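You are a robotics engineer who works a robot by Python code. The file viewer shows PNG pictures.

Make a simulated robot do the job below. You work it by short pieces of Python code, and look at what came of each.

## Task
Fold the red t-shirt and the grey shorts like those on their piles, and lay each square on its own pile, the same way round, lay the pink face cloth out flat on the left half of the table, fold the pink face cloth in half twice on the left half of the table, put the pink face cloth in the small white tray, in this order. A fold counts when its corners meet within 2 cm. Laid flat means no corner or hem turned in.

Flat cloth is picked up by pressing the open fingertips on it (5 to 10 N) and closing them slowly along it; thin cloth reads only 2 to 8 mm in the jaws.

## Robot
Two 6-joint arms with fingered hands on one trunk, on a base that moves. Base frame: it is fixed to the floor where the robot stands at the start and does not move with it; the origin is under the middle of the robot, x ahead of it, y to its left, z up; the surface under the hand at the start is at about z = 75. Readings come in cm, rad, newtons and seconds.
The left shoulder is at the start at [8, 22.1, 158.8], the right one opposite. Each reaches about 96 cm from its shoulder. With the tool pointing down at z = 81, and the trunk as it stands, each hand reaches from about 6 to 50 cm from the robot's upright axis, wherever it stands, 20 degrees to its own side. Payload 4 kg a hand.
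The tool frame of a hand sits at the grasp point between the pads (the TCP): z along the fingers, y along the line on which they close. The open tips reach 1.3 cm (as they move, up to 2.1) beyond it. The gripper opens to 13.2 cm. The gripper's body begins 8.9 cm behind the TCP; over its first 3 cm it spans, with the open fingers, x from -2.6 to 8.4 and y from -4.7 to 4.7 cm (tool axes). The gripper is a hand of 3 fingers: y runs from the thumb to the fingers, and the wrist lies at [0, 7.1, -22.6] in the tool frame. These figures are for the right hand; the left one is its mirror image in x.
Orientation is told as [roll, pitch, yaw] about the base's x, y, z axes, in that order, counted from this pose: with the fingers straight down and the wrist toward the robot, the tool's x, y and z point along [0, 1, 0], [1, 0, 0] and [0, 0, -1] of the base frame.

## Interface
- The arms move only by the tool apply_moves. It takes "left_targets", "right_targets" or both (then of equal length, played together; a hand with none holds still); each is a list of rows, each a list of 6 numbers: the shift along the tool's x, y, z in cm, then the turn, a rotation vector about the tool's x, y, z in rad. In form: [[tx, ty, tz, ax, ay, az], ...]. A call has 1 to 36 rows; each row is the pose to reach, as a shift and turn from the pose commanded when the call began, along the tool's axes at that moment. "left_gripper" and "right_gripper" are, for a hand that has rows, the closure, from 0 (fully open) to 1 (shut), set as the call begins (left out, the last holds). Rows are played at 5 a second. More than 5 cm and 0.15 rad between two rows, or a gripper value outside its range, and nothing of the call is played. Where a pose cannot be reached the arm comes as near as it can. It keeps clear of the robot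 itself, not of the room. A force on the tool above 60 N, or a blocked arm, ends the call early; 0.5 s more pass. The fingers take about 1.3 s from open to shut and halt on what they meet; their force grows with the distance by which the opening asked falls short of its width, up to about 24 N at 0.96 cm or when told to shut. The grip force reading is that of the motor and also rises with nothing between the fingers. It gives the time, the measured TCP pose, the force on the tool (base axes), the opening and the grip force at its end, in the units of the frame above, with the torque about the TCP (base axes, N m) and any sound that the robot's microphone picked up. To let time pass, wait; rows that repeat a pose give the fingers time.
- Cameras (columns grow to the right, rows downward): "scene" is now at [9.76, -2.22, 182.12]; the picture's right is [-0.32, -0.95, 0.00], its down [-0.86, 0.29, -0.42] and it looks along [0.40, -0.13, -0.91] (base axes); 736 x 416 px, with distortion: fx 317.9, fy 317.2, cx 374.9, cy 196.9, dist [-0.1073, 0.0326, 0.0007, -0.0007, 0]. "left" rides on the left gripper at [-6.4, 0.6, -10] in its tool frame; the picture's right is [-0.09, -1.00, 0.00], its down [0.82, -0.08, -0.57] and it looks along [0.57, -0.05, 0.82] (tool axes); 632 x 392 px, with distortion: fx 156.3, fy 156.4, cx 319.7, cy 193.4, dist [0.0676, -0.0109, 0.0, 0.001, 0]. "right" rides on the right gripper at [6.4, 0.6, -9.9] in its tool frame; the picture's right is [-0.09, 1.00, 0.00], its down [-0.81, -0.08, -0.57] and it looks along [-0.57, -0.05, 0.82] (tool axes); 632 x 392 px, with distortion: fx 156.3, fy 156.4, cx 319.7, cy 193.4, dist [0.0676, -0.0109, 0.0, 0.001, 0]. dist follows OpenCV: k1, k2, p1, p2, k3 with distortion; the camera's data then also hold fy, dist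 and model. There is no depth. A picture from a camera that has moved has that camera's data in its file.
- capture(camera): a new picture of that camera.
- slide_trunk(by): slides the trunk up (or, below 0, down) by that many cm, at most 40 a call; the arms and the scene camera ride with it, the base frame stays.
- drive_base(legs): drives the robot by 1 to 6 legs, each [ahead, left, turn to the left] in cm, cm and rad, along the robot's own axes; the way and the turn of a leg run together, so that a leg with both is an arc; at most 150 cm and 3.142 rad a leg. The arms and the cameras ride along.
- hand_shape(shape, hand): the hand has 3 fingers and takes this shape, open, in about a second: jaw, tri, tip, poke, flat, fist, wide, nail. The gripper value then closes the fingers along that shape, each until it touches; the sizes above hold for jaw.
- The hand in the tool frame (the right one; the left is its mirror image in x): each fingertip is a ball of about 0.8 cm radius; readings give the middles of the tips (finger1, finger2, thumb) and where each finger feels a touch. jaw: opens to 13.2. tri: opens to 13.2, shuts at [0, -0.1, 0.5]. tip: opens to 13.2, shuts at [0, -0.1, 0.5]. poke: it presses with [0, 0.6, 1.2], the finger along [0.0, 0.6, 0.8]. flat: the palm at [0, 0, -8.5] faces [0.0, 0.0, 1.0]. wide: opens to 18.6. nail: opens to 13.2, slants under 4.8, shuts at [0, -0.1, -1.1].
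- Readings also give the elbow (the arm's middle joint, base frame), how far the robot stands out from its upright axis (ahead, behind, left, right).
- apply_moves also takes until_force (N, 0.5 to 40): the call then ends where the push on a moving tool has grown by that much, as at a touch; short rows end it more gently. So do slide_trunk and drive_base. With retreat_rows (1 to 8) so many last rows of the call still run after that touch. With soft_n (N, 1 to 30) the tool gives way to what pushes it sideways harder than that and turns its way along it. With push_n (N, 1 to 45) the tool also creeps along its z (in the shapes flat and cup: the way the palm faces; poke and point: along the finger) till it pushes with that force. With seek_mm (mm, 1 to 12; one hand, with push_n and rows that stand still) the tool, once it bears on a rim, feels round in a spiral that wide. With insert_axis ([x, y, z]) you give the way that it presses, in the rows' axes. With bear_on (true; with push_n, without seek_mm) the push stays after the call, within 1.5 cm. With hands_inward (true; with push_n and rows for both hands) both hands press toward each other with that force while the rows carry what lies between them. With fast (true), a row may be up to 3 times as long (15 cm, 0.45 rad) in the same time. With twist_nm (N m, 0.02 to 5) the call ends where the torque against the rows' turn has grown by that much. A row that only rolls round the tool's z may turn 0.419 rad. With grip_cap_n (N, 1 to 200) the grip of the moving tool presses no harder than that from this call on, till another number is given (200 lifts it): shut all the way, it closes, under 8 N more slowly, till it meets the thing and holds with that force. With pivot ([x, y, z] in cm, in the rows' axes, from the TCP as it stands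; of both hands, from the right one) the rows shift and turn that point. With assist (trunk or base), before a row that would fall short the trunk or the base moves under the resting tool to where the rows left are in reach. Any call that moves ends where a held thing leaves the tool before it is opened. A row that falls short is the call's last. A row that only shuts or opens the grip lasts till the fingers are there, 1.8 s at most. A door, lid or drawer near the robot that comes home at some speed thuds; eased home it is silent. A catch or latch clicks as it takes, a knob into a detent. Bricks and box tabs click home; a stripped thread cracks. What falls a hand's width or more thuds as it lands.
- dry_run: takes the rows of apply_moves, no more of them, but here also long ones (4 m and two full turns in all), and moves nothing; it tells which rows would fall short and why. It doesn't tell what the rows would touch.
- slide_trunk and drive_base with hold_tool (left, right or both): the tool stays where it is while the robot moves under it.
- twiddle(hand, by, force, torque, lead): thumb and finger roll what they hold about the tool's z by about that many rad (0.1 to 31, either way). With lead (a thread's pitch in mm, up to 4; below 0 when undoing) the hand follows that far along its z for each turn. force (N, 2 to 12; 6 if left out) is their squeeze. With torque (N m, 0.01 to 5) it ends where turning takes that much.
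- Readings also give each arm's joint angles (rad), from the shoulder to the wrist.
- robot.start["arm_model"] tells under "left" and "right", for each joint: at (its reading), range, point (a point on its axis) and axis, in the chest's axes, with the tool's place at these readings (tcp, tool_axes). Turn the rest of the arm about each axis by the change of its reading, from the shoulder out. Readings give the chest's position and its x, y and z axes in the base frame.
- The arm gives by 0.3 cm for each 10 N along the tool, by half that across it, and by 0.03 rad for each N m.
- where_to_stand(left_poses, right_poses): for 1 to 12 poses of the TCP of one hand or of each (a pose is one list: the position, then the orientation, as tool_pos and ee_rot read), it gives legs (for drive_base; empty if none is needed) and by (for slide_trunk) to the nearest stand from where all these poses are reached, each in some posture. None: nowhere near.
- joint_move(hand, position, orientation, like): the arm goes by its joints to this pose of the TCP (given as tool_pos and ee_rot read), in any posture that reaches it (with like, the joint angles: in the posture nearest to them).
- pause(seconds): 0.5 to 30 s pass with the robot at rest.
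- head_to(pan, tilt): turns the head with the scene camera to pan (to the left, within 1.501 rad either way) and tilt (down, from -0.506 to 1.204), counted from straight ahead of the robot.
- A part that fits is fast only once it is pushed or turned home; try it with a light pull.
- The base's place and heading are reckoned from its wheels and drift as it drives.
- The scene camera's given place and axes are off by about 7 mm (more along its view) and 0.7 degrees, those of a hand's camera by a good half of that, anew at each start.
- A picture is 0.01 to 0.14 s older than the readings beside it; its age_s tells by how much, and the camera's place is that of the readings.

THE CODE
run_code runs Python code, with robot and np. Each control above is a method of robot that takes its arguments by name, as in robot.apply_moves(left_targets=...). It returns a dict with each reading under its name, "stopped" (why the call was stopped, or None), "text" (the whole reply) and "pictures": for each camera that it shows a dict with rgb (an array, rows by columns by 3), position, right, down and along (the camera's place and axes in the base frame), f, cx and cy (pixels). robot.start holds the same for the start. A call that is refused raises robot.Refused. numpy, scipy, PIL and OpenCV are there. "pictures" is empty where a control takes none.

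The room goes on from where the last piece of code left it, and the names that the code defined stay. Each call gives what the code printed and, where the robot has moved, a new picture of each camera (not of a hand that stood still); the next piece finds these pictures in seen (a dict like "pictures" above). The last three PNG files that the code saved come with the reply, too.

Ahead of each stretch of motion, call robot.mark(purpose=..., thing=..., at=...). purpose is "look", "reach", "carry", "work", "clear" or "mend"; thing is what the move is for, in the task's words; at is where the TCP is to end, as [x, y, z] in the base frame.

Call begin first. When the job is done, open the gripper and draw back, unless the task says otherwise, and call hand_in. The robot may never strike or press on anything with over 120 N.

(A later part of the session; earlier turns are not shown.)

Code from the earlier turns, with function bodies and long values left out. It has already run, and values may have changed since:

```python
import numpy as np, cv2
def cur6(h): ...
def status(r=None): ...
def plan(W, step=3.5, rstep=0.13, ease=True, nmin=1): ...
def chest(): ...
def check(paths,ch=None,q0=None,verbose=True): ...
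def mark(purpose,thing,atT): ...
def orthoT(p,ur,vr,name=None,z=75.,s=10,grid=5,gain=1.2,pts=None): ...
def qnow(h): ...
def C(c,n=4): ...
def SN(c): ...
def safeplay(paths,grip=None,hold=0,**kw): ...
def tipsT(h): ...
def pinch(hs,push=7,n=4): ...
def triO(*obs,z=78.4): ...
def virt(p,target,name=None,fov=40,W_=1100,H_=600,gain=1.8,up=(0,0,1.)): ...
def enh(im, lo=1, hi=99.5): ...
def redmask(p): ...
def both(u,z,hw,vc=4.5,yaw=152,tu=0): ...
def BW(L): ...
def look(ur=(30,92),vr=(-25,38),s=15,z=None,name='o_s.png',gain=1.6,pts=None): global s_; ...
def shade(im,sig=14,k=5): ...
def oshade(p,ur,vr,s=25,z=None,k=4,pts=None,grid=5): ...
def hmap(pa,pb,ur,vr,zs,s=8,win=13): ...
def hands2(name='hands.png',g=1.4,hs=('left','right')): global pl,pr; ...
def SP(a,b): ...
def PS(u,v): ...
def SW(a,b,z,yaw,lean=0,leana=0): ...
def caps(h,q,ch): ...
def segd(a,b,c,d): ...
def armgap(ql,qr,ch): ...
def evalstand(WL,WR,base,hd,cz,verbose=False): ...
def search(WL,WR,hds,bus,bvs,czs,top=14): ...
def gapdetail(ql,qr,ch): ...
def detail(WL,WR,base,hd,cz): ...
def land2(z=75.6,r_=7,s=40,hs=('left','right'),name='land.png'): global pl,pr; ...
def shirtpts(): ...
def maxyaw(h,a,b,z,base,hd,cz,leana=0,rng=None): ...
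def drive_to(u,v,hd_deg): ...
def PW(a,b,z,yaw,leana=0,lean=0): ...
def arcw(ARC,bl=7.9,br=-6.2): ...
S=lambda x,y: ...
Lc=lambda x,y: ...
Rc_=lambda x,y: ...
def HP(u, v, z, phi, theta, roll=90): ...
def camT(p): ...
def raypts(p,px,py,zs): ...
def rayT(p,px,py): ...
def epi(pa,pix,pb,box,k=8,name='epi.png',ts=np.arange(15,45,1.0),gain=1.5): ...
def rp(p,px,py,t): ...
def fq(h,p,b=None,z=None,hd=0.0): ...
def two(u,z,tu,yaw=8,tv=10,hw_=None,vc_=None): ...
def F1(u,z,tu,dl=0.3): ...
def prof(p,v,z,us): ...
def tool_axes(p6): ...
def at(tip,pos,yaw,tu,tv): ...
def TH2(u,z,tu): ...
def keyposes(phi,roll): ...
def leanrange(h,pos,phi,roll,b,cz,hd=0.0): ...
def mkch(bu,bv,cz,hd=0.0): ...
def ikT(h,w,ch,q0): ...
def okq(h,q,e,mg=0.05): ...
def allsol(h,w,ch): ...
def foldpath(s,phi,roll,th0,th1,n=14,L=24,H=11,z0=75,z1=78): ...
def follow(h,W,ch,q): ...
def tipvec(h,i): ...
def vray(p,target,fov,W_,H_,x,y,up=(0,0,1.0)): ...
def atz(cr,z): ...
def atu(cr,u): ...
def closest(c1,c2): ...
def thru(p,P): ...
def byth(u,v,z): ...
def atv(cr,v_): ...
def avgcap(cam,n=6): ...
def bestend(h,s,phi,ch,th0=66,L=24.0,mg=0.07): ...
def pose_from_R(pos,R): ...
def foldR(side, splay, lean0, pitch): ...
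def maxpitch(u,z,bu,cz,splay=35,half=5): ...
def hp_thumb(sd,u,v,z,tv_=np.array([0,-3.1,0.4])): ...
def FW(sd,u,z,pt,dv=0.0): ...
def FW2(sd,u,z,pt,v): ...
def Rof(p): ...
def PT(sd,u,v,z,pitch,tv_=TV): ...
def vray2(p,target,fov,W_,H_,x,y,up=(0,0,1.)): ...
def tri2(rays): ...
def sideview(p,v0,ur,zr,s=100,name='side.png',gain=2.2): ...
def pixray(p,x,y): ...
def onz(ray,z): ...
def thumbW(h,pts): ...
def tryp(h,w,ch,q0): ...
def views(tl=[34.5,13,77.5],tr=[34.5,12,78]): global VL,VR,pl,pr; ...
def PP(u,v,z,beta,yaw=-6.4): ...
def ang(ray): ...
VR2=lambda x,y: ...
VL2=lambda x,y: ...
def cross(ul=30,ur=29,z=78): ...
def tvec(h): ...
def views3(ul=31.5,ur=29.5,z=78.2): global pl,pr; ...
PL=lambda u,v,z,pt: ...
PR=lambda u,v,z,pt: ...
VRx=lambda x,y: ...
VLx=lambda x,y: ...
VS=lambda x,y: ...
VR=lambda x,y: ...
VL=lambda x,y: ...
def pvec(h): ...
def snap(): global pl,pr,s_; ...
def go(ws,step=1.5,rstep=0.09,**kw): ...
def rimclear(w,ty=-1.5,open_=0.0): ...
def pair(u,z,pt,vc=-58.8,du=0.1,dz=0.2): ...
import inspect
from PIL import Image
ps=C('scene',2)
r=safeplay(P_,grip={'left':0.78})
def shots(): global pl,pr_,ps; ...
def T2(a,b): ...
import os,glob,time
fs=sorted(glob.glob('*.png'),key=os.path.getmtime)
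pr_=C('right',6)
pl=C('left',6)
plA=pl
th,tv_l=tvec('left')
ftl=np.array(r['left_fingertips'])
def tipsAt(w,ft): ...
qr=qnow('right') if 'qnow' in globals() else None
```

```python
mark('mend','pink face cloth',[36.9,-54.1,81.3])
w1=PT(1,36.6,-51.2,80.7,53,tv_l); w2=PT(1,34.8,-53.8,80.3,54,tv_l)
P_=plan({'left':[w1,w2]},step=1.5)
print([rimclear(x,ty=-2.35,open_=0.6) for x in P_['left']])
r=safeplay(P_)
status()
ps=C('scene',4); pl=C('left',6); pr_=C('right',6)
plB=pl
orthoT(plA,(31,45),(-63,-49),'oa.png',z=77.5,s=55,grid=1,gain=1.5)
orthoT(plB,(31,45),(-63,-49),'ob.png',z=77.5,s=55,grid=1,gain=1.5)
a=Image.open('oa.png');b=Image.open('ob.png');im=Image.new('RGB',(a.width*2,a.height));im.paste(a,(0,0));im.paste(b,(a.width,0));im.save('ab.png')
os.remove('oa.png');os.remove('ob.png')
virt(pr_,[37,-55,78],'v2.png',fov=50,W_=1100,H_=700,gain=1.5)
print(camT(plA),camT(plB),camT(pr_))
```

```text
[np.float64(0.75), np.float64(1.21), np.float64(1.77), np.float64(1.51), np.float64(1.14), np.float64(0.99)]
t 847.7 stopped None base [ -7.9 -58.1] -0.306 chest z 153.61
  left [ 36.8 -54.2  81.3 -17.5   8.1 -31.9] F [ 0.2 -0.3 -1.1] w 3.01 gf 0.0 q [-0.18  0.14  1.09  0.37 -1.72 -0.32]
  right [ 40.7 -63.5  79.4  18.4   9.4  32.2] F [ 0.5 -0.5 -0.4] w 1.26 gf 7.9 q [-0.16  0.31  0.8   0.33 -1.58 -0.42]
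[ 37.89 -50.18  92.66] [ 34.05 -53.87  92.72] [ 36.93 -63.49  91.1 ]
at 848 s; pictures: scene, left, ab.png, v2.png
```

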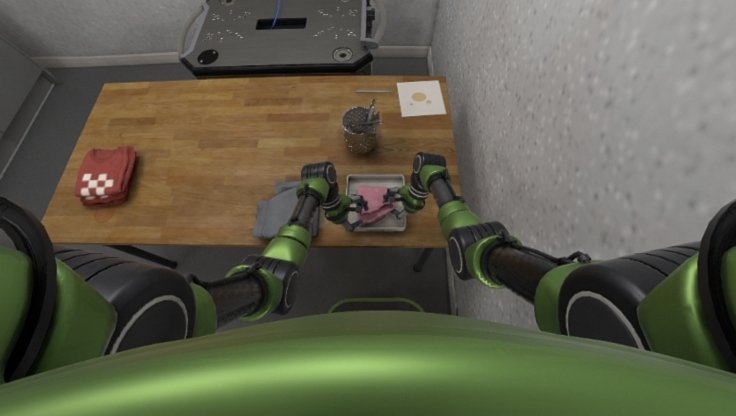

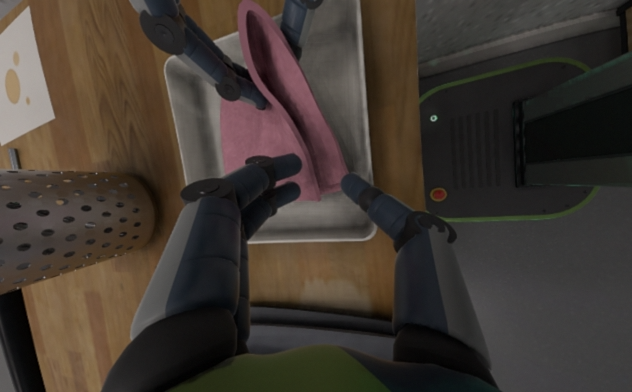

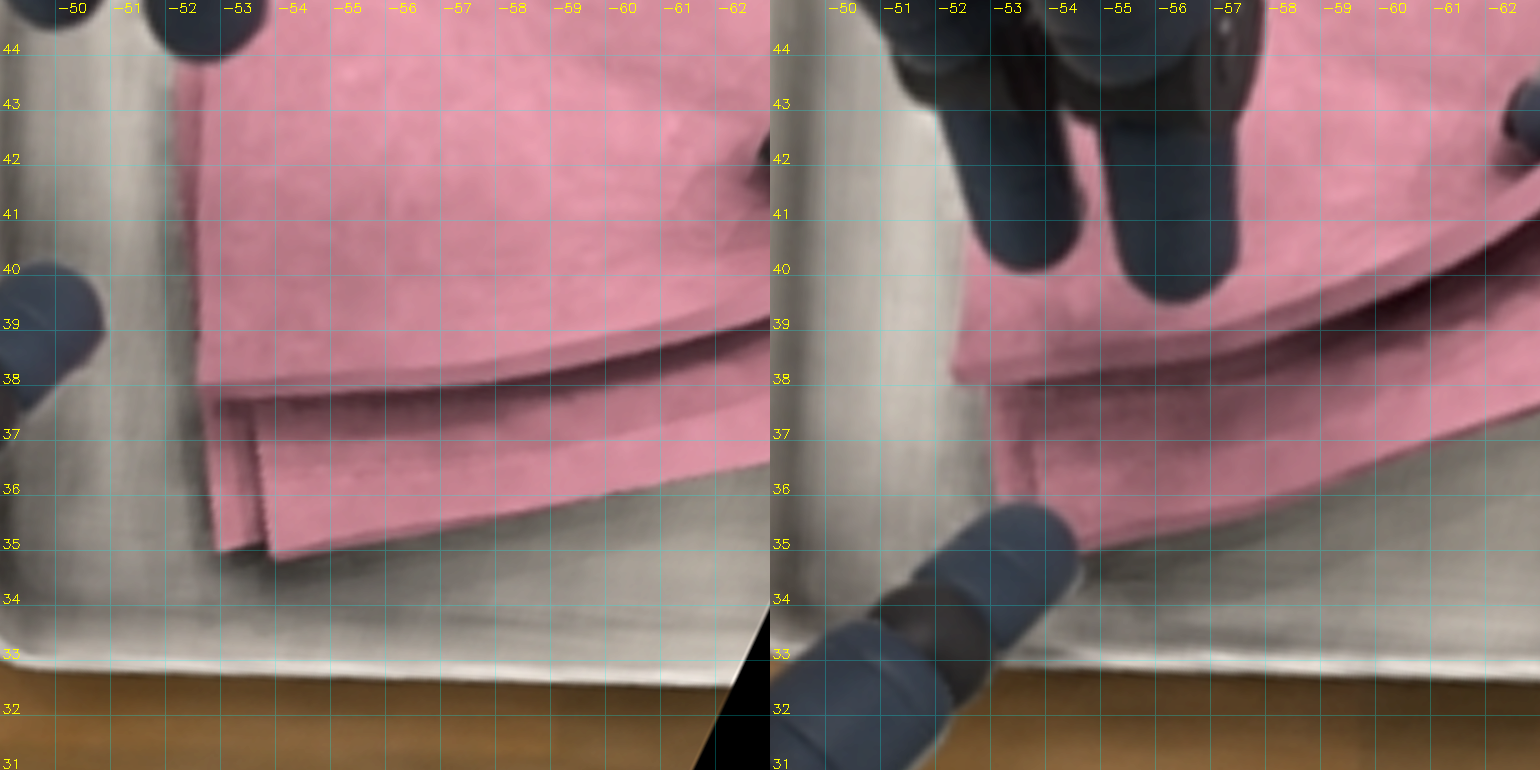

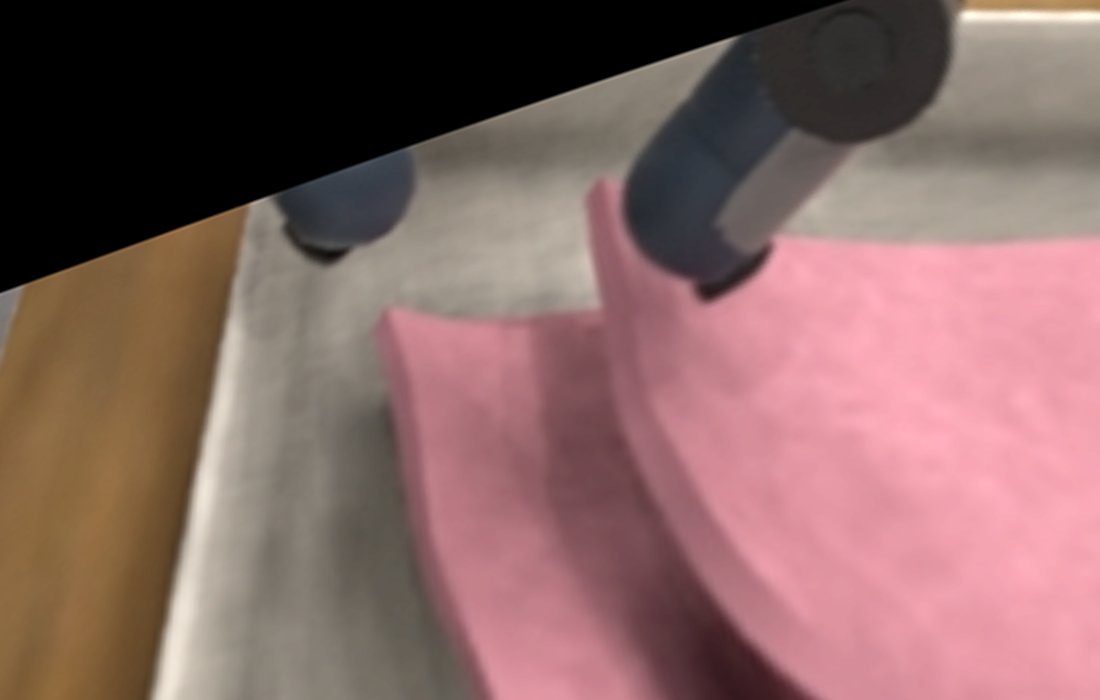

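```python
ws=[PT(1,36.0,-54.0,79.1,55,tv_l),PT(1,36.7,-54.1,78.3,56,tv_l),PT(1,37.3,-54.1,78.15,56,tv_l),PT(1,38.1,-54.1,78.15,55,tv_l)]
P_=plan({'left':ws},step=0.6)
print([float(rimclear(x,ty=-2.3,open_=0.6)) for x in P_['left']])
ck=check(P_,verbose=False); print([gapdetail(q,qnow('right'),chest())[0][0] for q in ck['left'][0]])
assert min(rimclear(x,ty=-2.3,open_=0.6) for x in P_['left'])>0.2
r=safeplay(P_)
status(); print(np.round(tipsT('left'),2))
def lv(tgt=[38,-54.5,78],gain=1.5,fov=50):
    global ps,pl,pr_
    ps=C('scene',3); pl=C('left',4); pr_=C('right',4)
    virt(pl,tgt,'a_.png',fov=fov,W_=760,H_=700,gain=gain,up=(1,0,0))
    virt(pr_,tgt,'b_.png',fov=fov,W_=760,H_=700,gain=gain)
    a=Image.open('a_.png');b=Image.open('b_.png');im=Image.new('RGB',(a.width*2,a.height));im.paste(a,(0,0));im.paste(b,(a.width,0))
    os.remove('a_.png');os.remove('b_.png');im.save('ab.png')
lv()
```

```text
[0.91, 0.87, 0.76, 0.7, 0.52, 0.36, 0.48, 0.69, 0.71]
[4.7, 4.4, 4.1, 3.9, 3.7, 3.5, 3.4, 3.4, 3.4, 3.4]
t 849.9 stopped None base [ -7.9 -58.1] -0.306 chest z 153.61
  left [ 40.3 -54.3  78.9 -17.7   6.7 -32.2] F [ 0.6 -0.1  0.8] w 3.01 gf 0.1 q [-0.16  0.33  0.75  0.36 -1.59 -0.39]
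  right [ 40.7 -63.5  79.4  18.4   9.4  32.2] F [0.3 0.3 0.2] w 1.26 gf 7.7 q [-0.16  0.31  0.8   0.33 -1.59 -0.42]
[[ 42.1  -56.02  79.61]
 [ 43.02 -54.05  78.47]
 [ 38.24 -53.96  77.96]]
at 850 s; pictures: scene, left, ab.png
```

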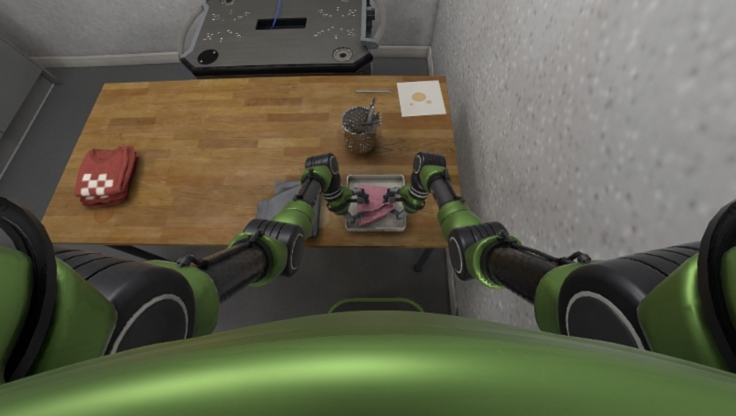

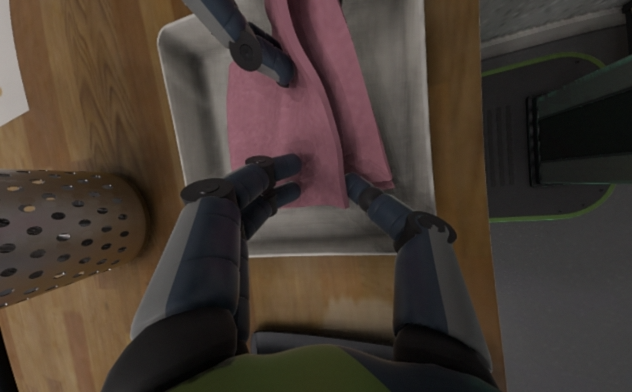

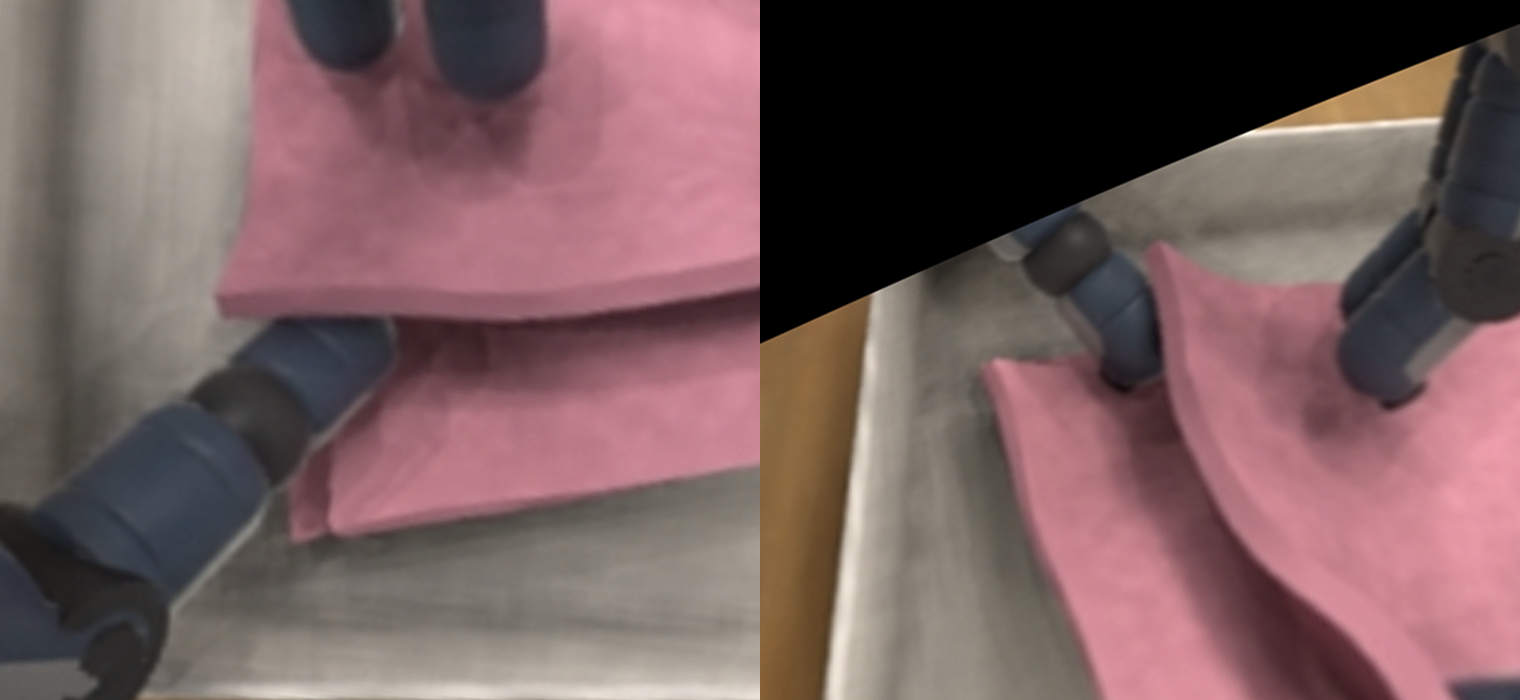

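```python
c=np.array(cur6('left'))
P_=plan({'left':[c+np.r_[0,0,0.35,0,0,0]]},step=0.15)
r=safeplay(P_,grip={'left':1.0},hold=4,grip_cap_n=7.5)
status(); print(np.round(tipsT('left'),2), r['left_fingertips'])
lv()
```

```text
t 852.2 stopped None base [ -7.9 -58.1] -0.306 chest z 153.61
  left [ 40.4 -54.3  79.4 -17.7   6.7 -32.2] F [-0.1 -0.8  0.4] w 0.03 gf 7.2 q [-0.16  0.32  0.78  0.36 -1.61 -0.39]
  right [ 40.7 -63.5  79.4  18.4   9.4  32.2] F [ 0.9 -0.3  0.3] w 1.26 gf 7.5 q [-0.16  0.31  0.8   0.33 -1.59 -0.42]
[[ 40.67 -55.87  79.61]
 [ 41.54 -53.82  78.43]
 [ 39.73 -54.45  78.73]] [[-1.25, 0.68, 0.72], [1.27, 0.71, 0.71], [0.01, -0.76, 0.6]]
at 853 s; pictures: scene, left, ab.png
```

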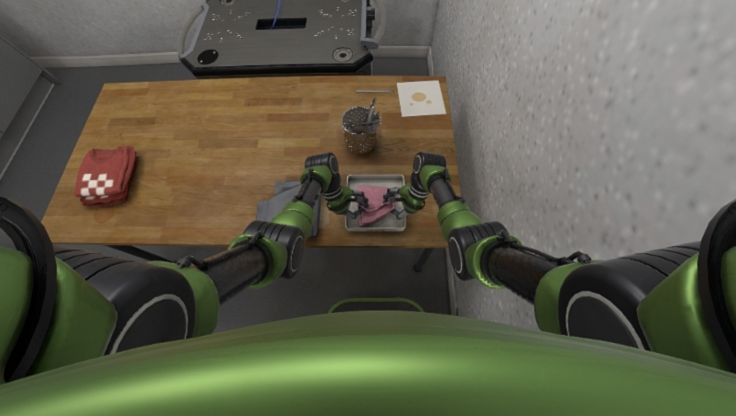

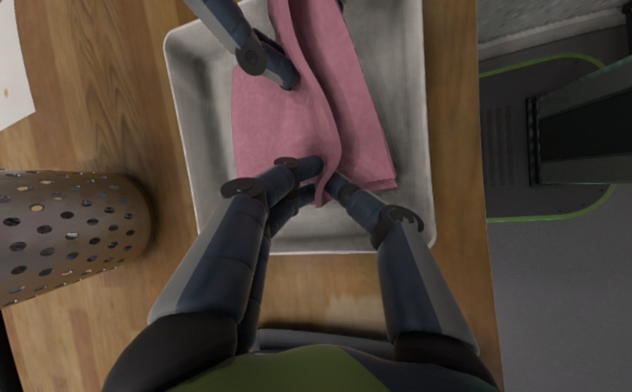

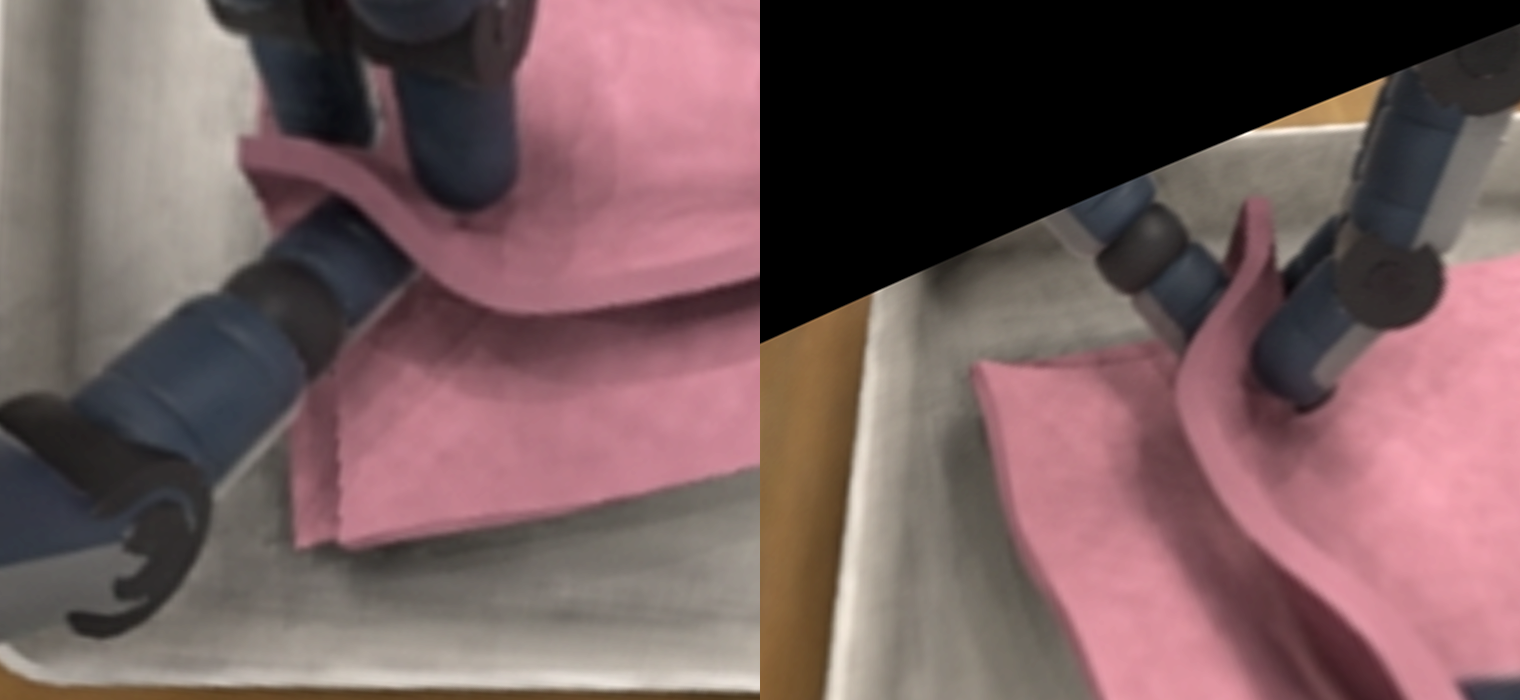

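```python
c=np.array(cur6('left'))
mark('mend','pink face cloth',[37.8,-54.9,79.9])
ws=[c+np.r_[-0.5,-0.1,1.0,0,0,0],c+np.r_[-1.6,-0.3,1.2,0,0,0],c+np.r_[-2.6,-0.6,0.5,0,0,0]]
P_=plan({'left':ws},step=0.6)
print([float(rimclear(x,ty=-0.8)) for x in P_['left']])
ck=check(P_,verbose=False); print([gapdetail(q,qnow('right'),chest())[0][0] for q in ck['left'][0]])
assert min(rimclear(x,ty=-0.8) for x in P_['left'])>0.2
r=safeplay(P_)
status(); print(np.round(tipsT('left'),2))
lv()
orthoT(pl,(30,54),(-70,-47),'ol.png',z=76.8,s=36,grid=1,gain=1.4)
orthoT(pr_,(30,54),(-70,-47),'or.png',z=76.8,s=36,grid=1,gain=1.4)
```

```text
[1.24, 1.66, 1.94, 1.88, 1.81, 1.55, 1.2, 1.04]
[3.7, 3.5, 3.5, 3.5, 3.5, 3.4, 3.4, 3.3, 3.3]
t 854.5 stopped None base [ -7.9 -58.1] -0.306 chest z 153.61
  left [ 37.9 -54.9  80.  -17.7   6.7 -32.2] F [ 0.4 -0.6  0.7] w 0.03 gf 6.9 q [-0.19  0.22  0.95  0.37 -1.66 -0.34]
  right [ 40.7 -63.5  79.4  18.4   9.4  32.2] F [-0.4  0.4  0.4] w 1.26 gf 7.5 q [-0.16  0.31  0.8   0.33 -1.59 -0.42]
[[ 38.2  -56.5   80.17]
 [ 39.06 -54.44  78.99]
 [ 37.26 -55.08  79.29]]
at 856 s; pictures: scene, left, ab.png, ol.png, or.png
```

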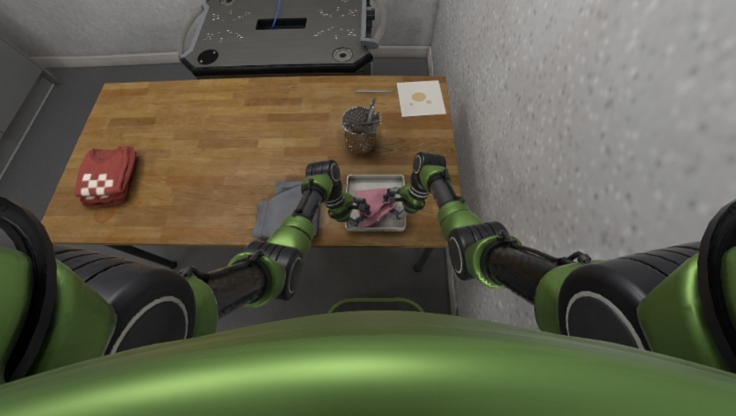

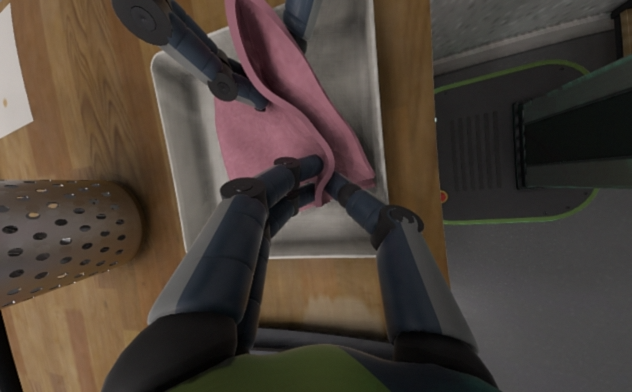

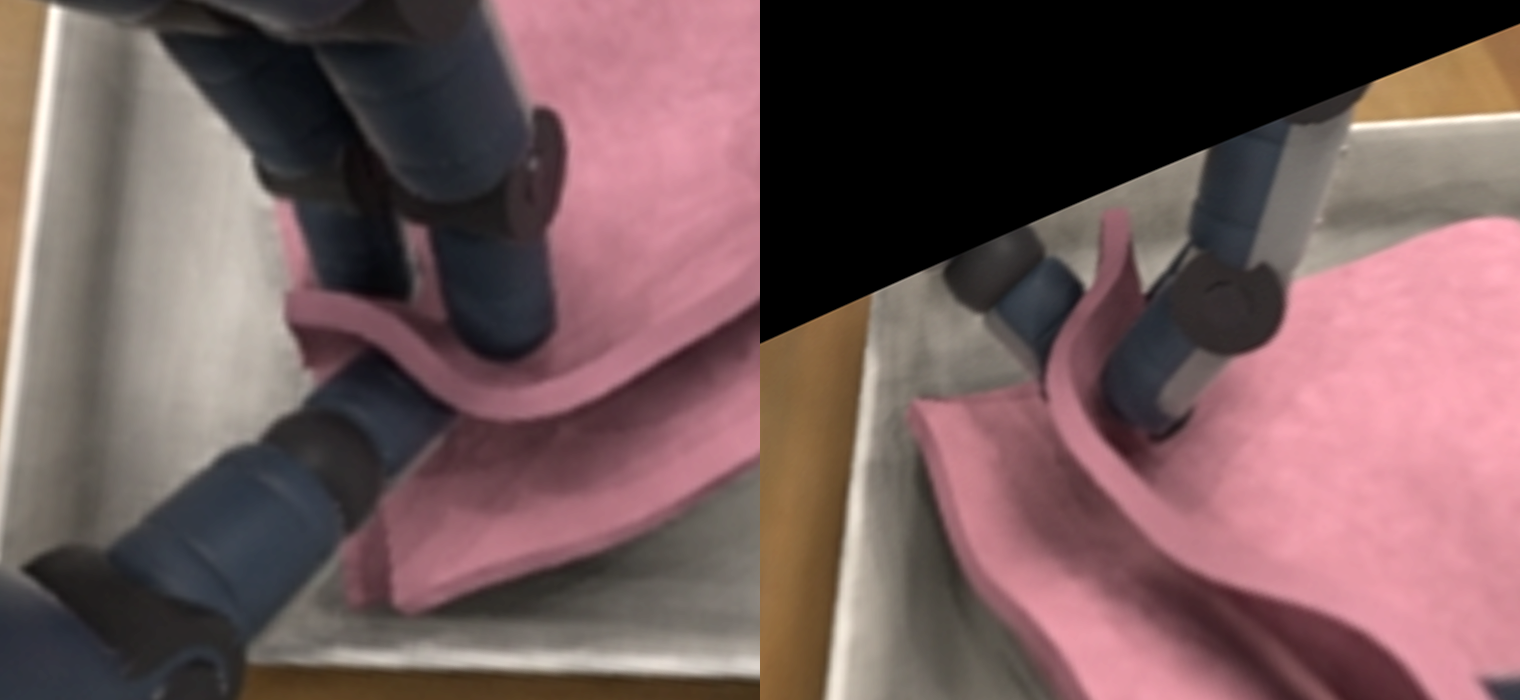

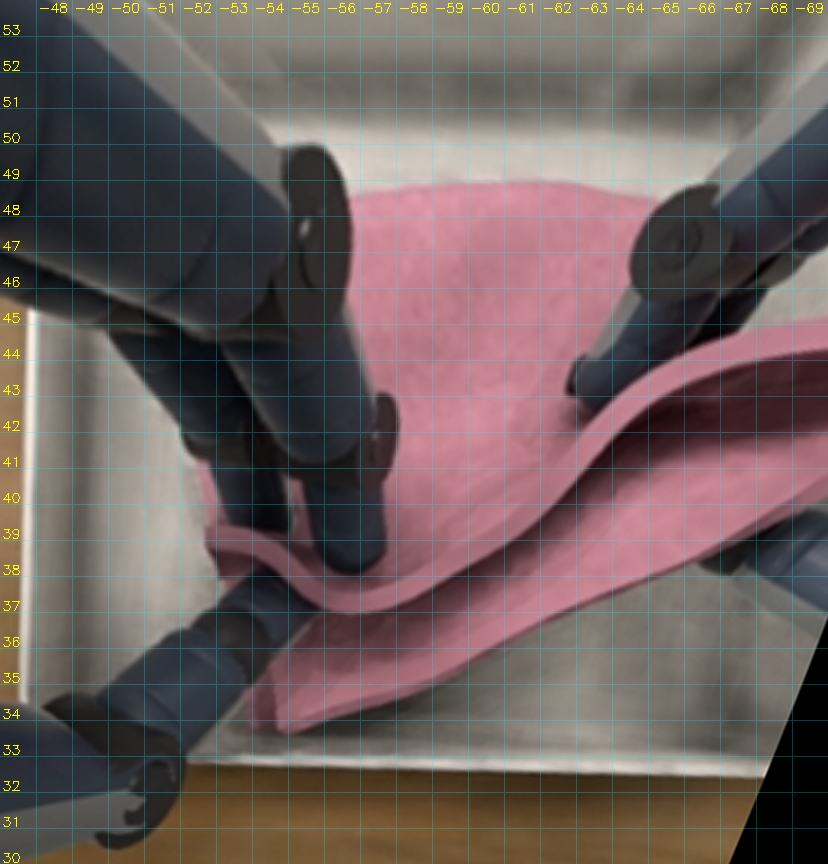

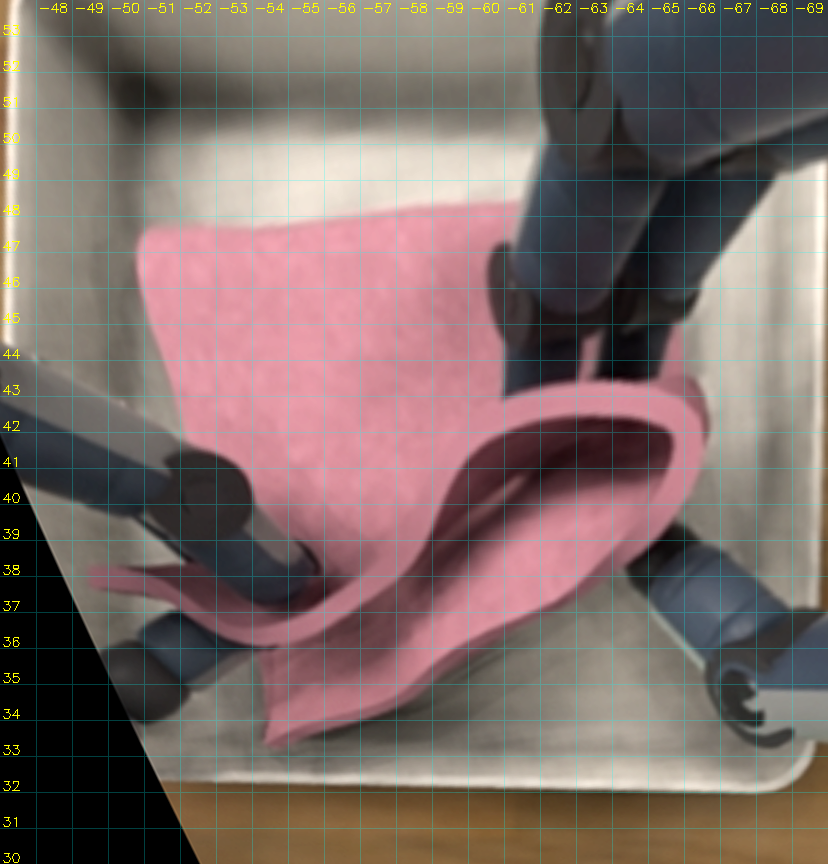

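```python
plC=pl; prC=pr_
c=np.array(cur6('left'))
ws=[c+np.r_[-0.55,-0.15,0.15,0,0,0],c+np.r_[-1.1,-0.3,-0.1,0,0,0]]
P_=plan({'left':ws},step=0.4)
print([float(rimclear(x,ty=-0.8)) for x in P_['left']])
ck=check(P_,verbose=False); print([gapdetail(q,qnow('right'),chest())[0][0] for q in ck['left'][0]])
assert min(rimclear(x,ty=-0.8) for x in P_['left'])>0.2
r=safeplay(P_)
status(); print(np.round(tipsT('left'),2))
lv([37,-55,78])
orthoT(pl,(30,54),(-70,-47),'ol.png',z=76.8,s=36,grid=1,gain=1.4)
orthoT(pr_,(30,54),(-70,-47),'or.png',z=76.8,s=36,grid=1,gain=1.4)
```

```text
[1.15, 1.1, 1.0, 0.7, 0.61]
[3.4, 3.2, 3.3, 3.3, 3.3, 3.3]
t 859.8 stopped None base [ -7.9 -58.1] -0.306 chest z 153.61
  left [ 36.6 -55.3  80.  -17.5   6.8 -32.2] F [ 1.3 -0.6 -0.3] w 0.03 gf 7.8 q [-0.2   0.18  0.99  0.38 -1.67 -0.32]
  right [ 40.7 -63.5  79.4  18.4   9.4  32.2] F [-0.7  0.1  0.5] w 1.26 gf 7.1 q [-0.16  0.31  0.8   0.33 -1.59 -0.42]
[[ 36.86 -56.85  80.14]
 [ 37.72 -54.79  78.96]
 [ 35.91 -55.43  79.26]]
at 861 s; pictures: scene, left, ab.png, ol.png, or.png
```

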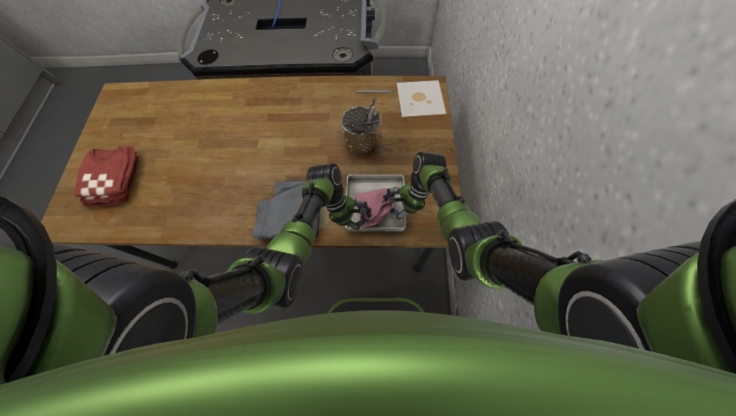

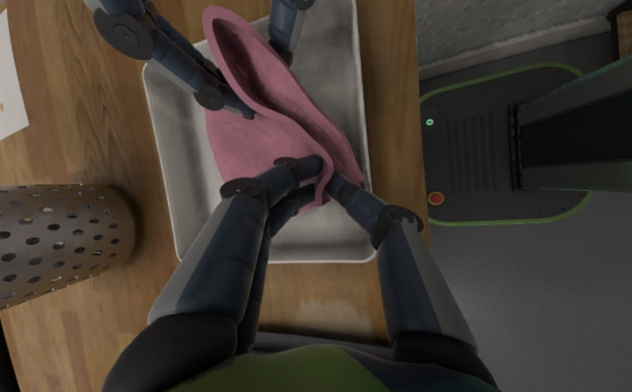

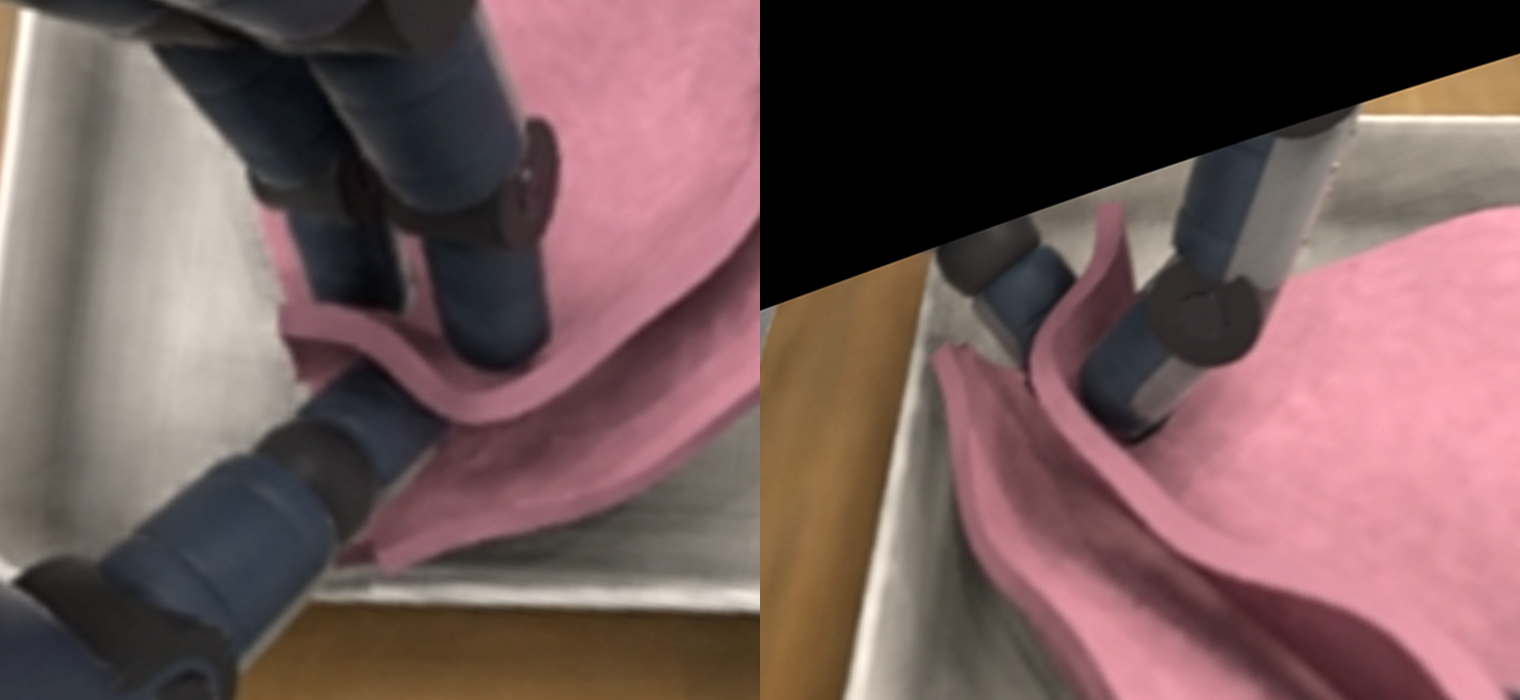

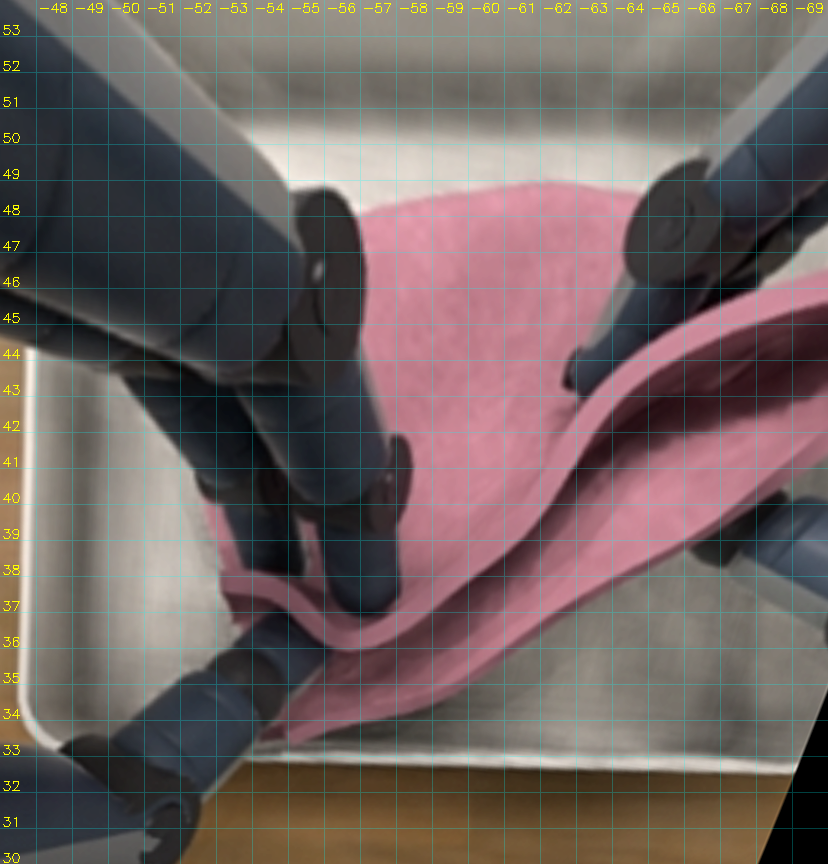

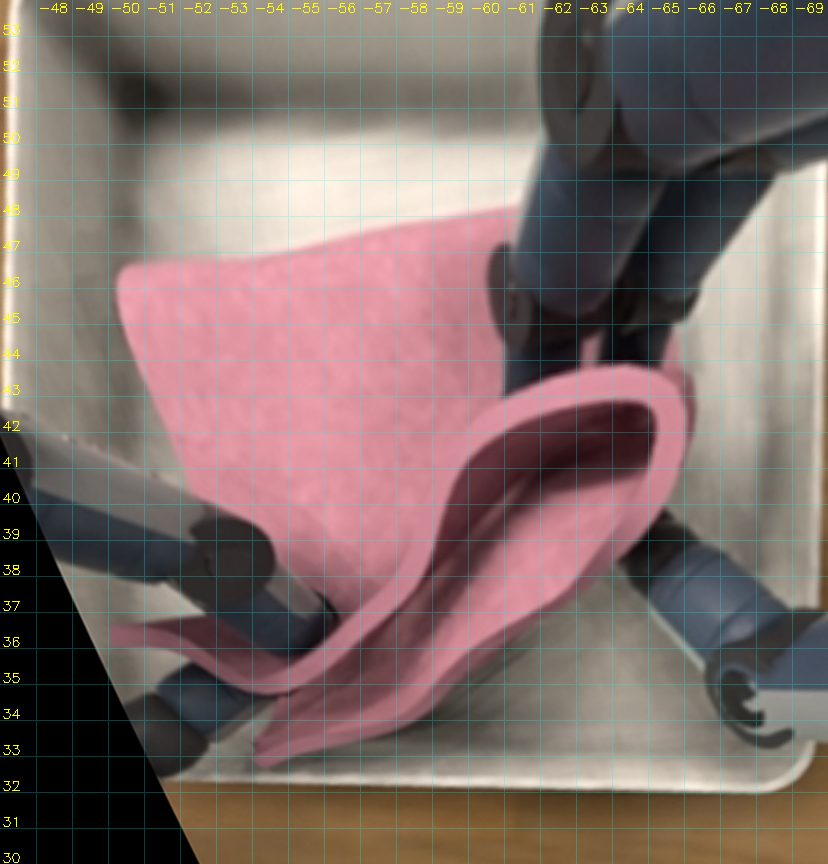

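```python
tg=[37,-55,78]
def L_(x,y): return vray2(pl,tg,50,760,700,x,y,up=(1,0,0))
def R_(x,y): return vray2(pr_,tg,50,760,700,x-760,y)
print('L4 corner',tri2([L_(283,322),R_(1111,206)]))
print('L3 corner',tri2([L_(385,558),R_(941,350)]))
print('L2 corner',tri2([L_(342,556),R_(962,346)]))
print('L4 edge pts', [np.round(onz(L_(x,y),z),2) for x,y,z in [(300,380,78.5),(300,380,79),(283,290,77.5),(283,290,78),(258,205,77.3)]])
print('R edge pts', [np.round(onz(R_(x,y),z),2) for x,y,z in [(1295,275,77.0),(1295,275,77.5),(1400,240,77.2),(1500,205,77.2)]])
orthoT(ps,(30,54),(-70,-47),'os.png',z=76.8,s=36,grid=1,gain=1.4)
virt(pl,[35.5,-55,78],'v1.png',fov=32,W_=1000,H_=800,gain=1.9,up=(1,0,0))
virt(pr_,[35.5,-55,78.3],'v2.png',fov=32,W_=1000,H_=800,gain=1.7)
```

```text
L4 corner (array([ 36.65, -53.75,  80.74]), [0.15, 0.15])
L3 corner (array([ 33.45, -55.14,  78.35]), [0.17, 0.17])
L2 corner (array([ 33.51, -54.4 ,  77.32]), [0.11, 0.11])
L4 edge pts [array([ 36.4 , -53.71,  78.5 ]), array([ 36.31, -53.76,  79.  ]), array([ 38.2 , -53.27,  77.5 ]), array([ 38.05, -53.34,  78.  ]), array([ 39.89, -52.75,  77.3 ])]
R edge pts [array([ 40.42, -52.42,  77.  ]), array([ 40.29, -52.81,  77.5 ]), array([ 42.82, -51.61,  77.2 ]), array([ 45.3 , -50.58,  77.2 ])]
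at 861 s; pictures: os.png, v1.png, v2.png
```

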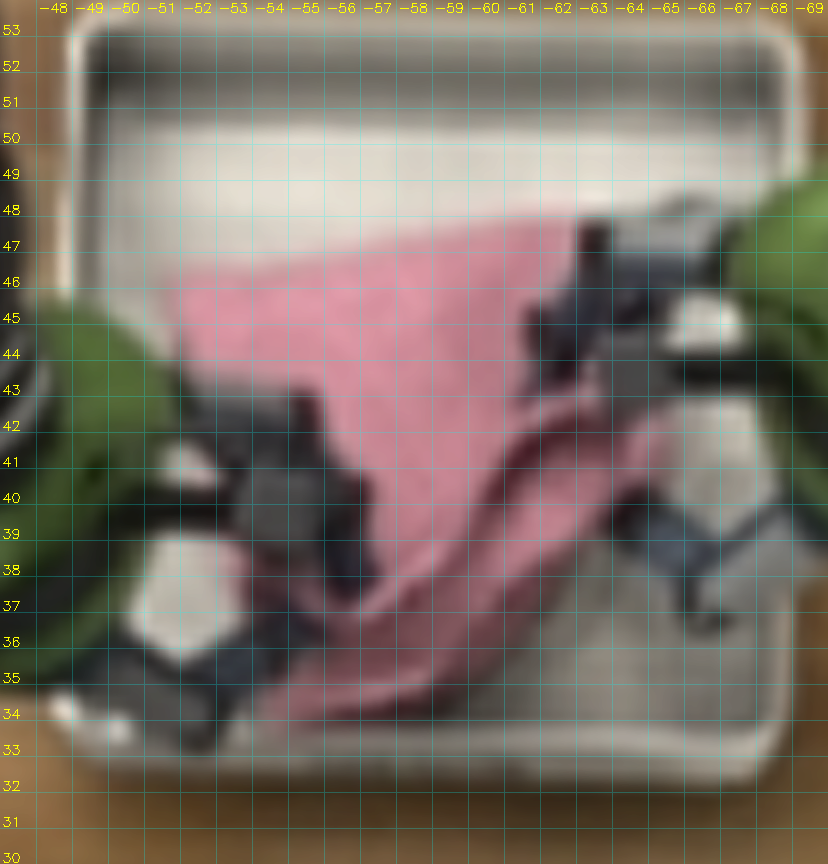

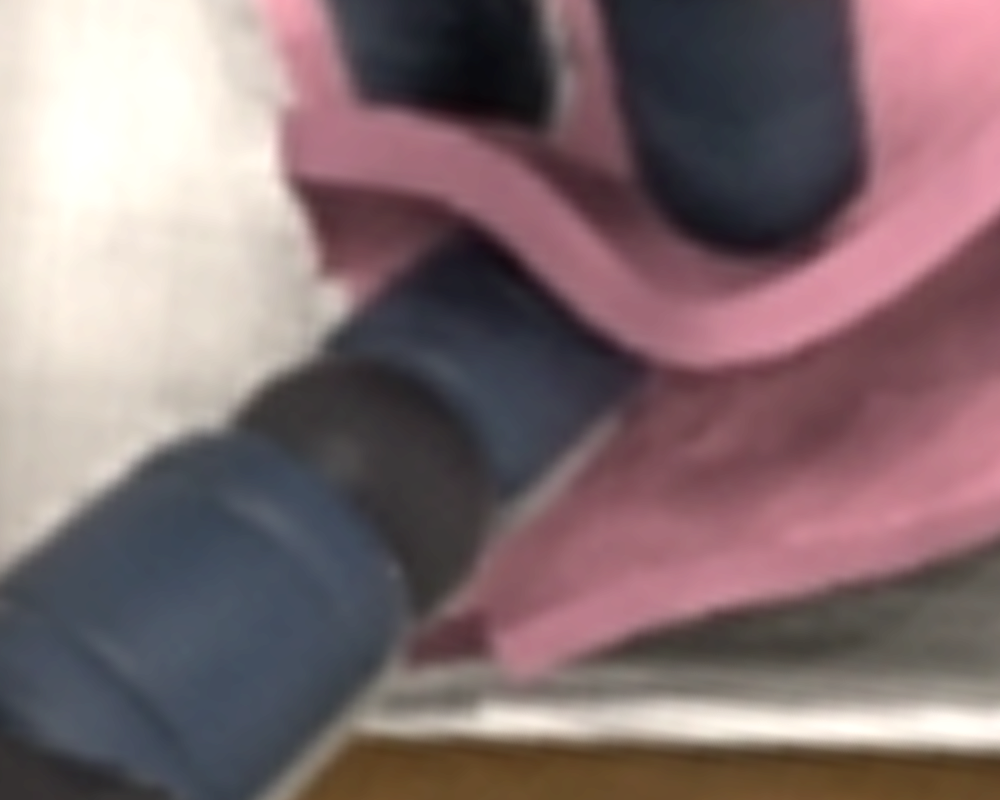

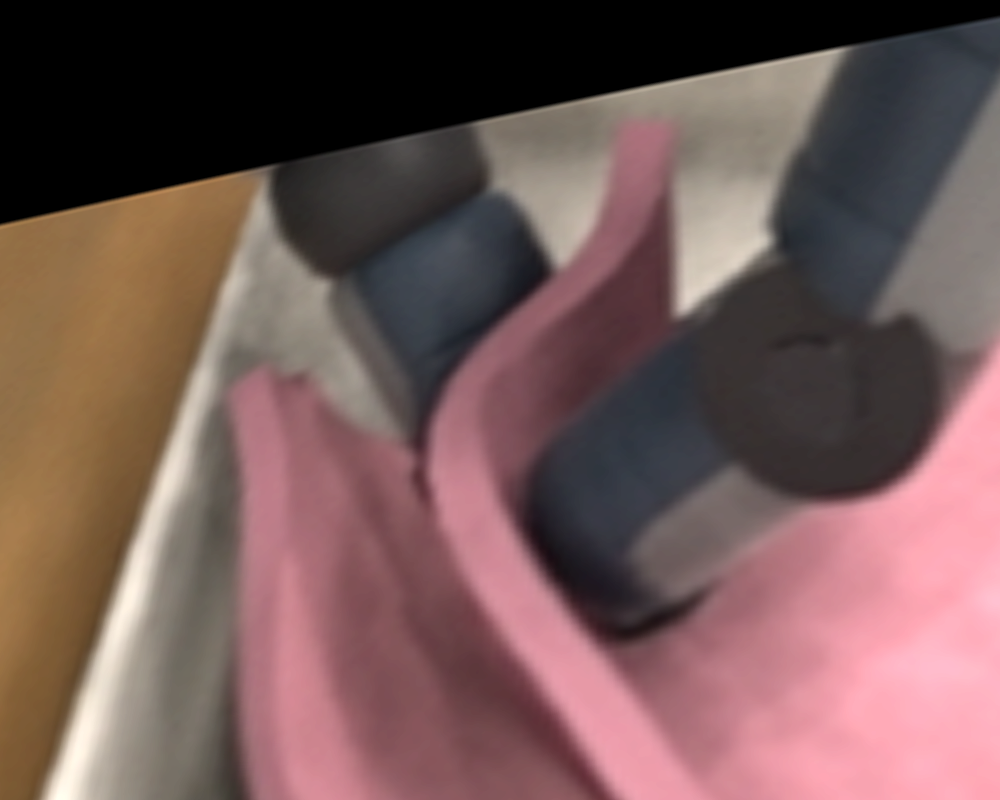

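```python
c=np.array(cur6('left'))
mark('clear','pink face cloth',[36.6,-51.9,81.4])
ws=[c+np.r_[0.2,0.0,0.35,0,0,0],c+np.r_[0.1,1.2,0.7,0,0,0],c+np.r_[0.0,3.4,1.5,0,0,0]]
P_=plan({'left':ws},step=0.7)
print([float(rimclear(x,ty=-1.8,open_=0.4)) for x in P_['left']])
assert min(rimclear(x,ty=-1.8,open_=0.4) for x in P_['left'])>0.2
r=safeplay(P_,grip={'left':0.86})
status(); print(np.round(tipsT('left'),2))
lv([37,-55,78])
orthoT(pl,(30,54),(-70,-47),'ol.png',z=76.8,s=36,grid=1,gain=1.4)
orthoT(pr_,(30,54),(-70,-47),'or.png',z=76.8,s=36,grid=1,gain=1.4)
```

```text
[0.38, 0.6, 0.66, 0.8, 0.96, 1.15, 1.3, 1.37]
t 863.3 stopped None base [ -7.9 -58.1] -0.306 chest z 153.61
  left [ 36.5 -51.8  81.3 -17.5   6.8 -32.2] F [-0.   0.4  0.6] w 1.99 gf 0.0 q [-0.12  0.14  1.1   0.34 -1.75 -0.38]
  right [ 40.7 -63.5  79.4  18.4   9.4  32.2] F [-0.1  0.7  0.4] w 1.26 gf 7.3 q [-0.16  0.31  0.8   0.33 -1.58 -0.42]
[[ 37.74 -53.45  81.92]
 [ 38.63 -51.43  80.71]
 [ 34.85 -51.61  80.38]]
at 863 s; pictures: scene, left, ab.png, ol.png, or.png
```

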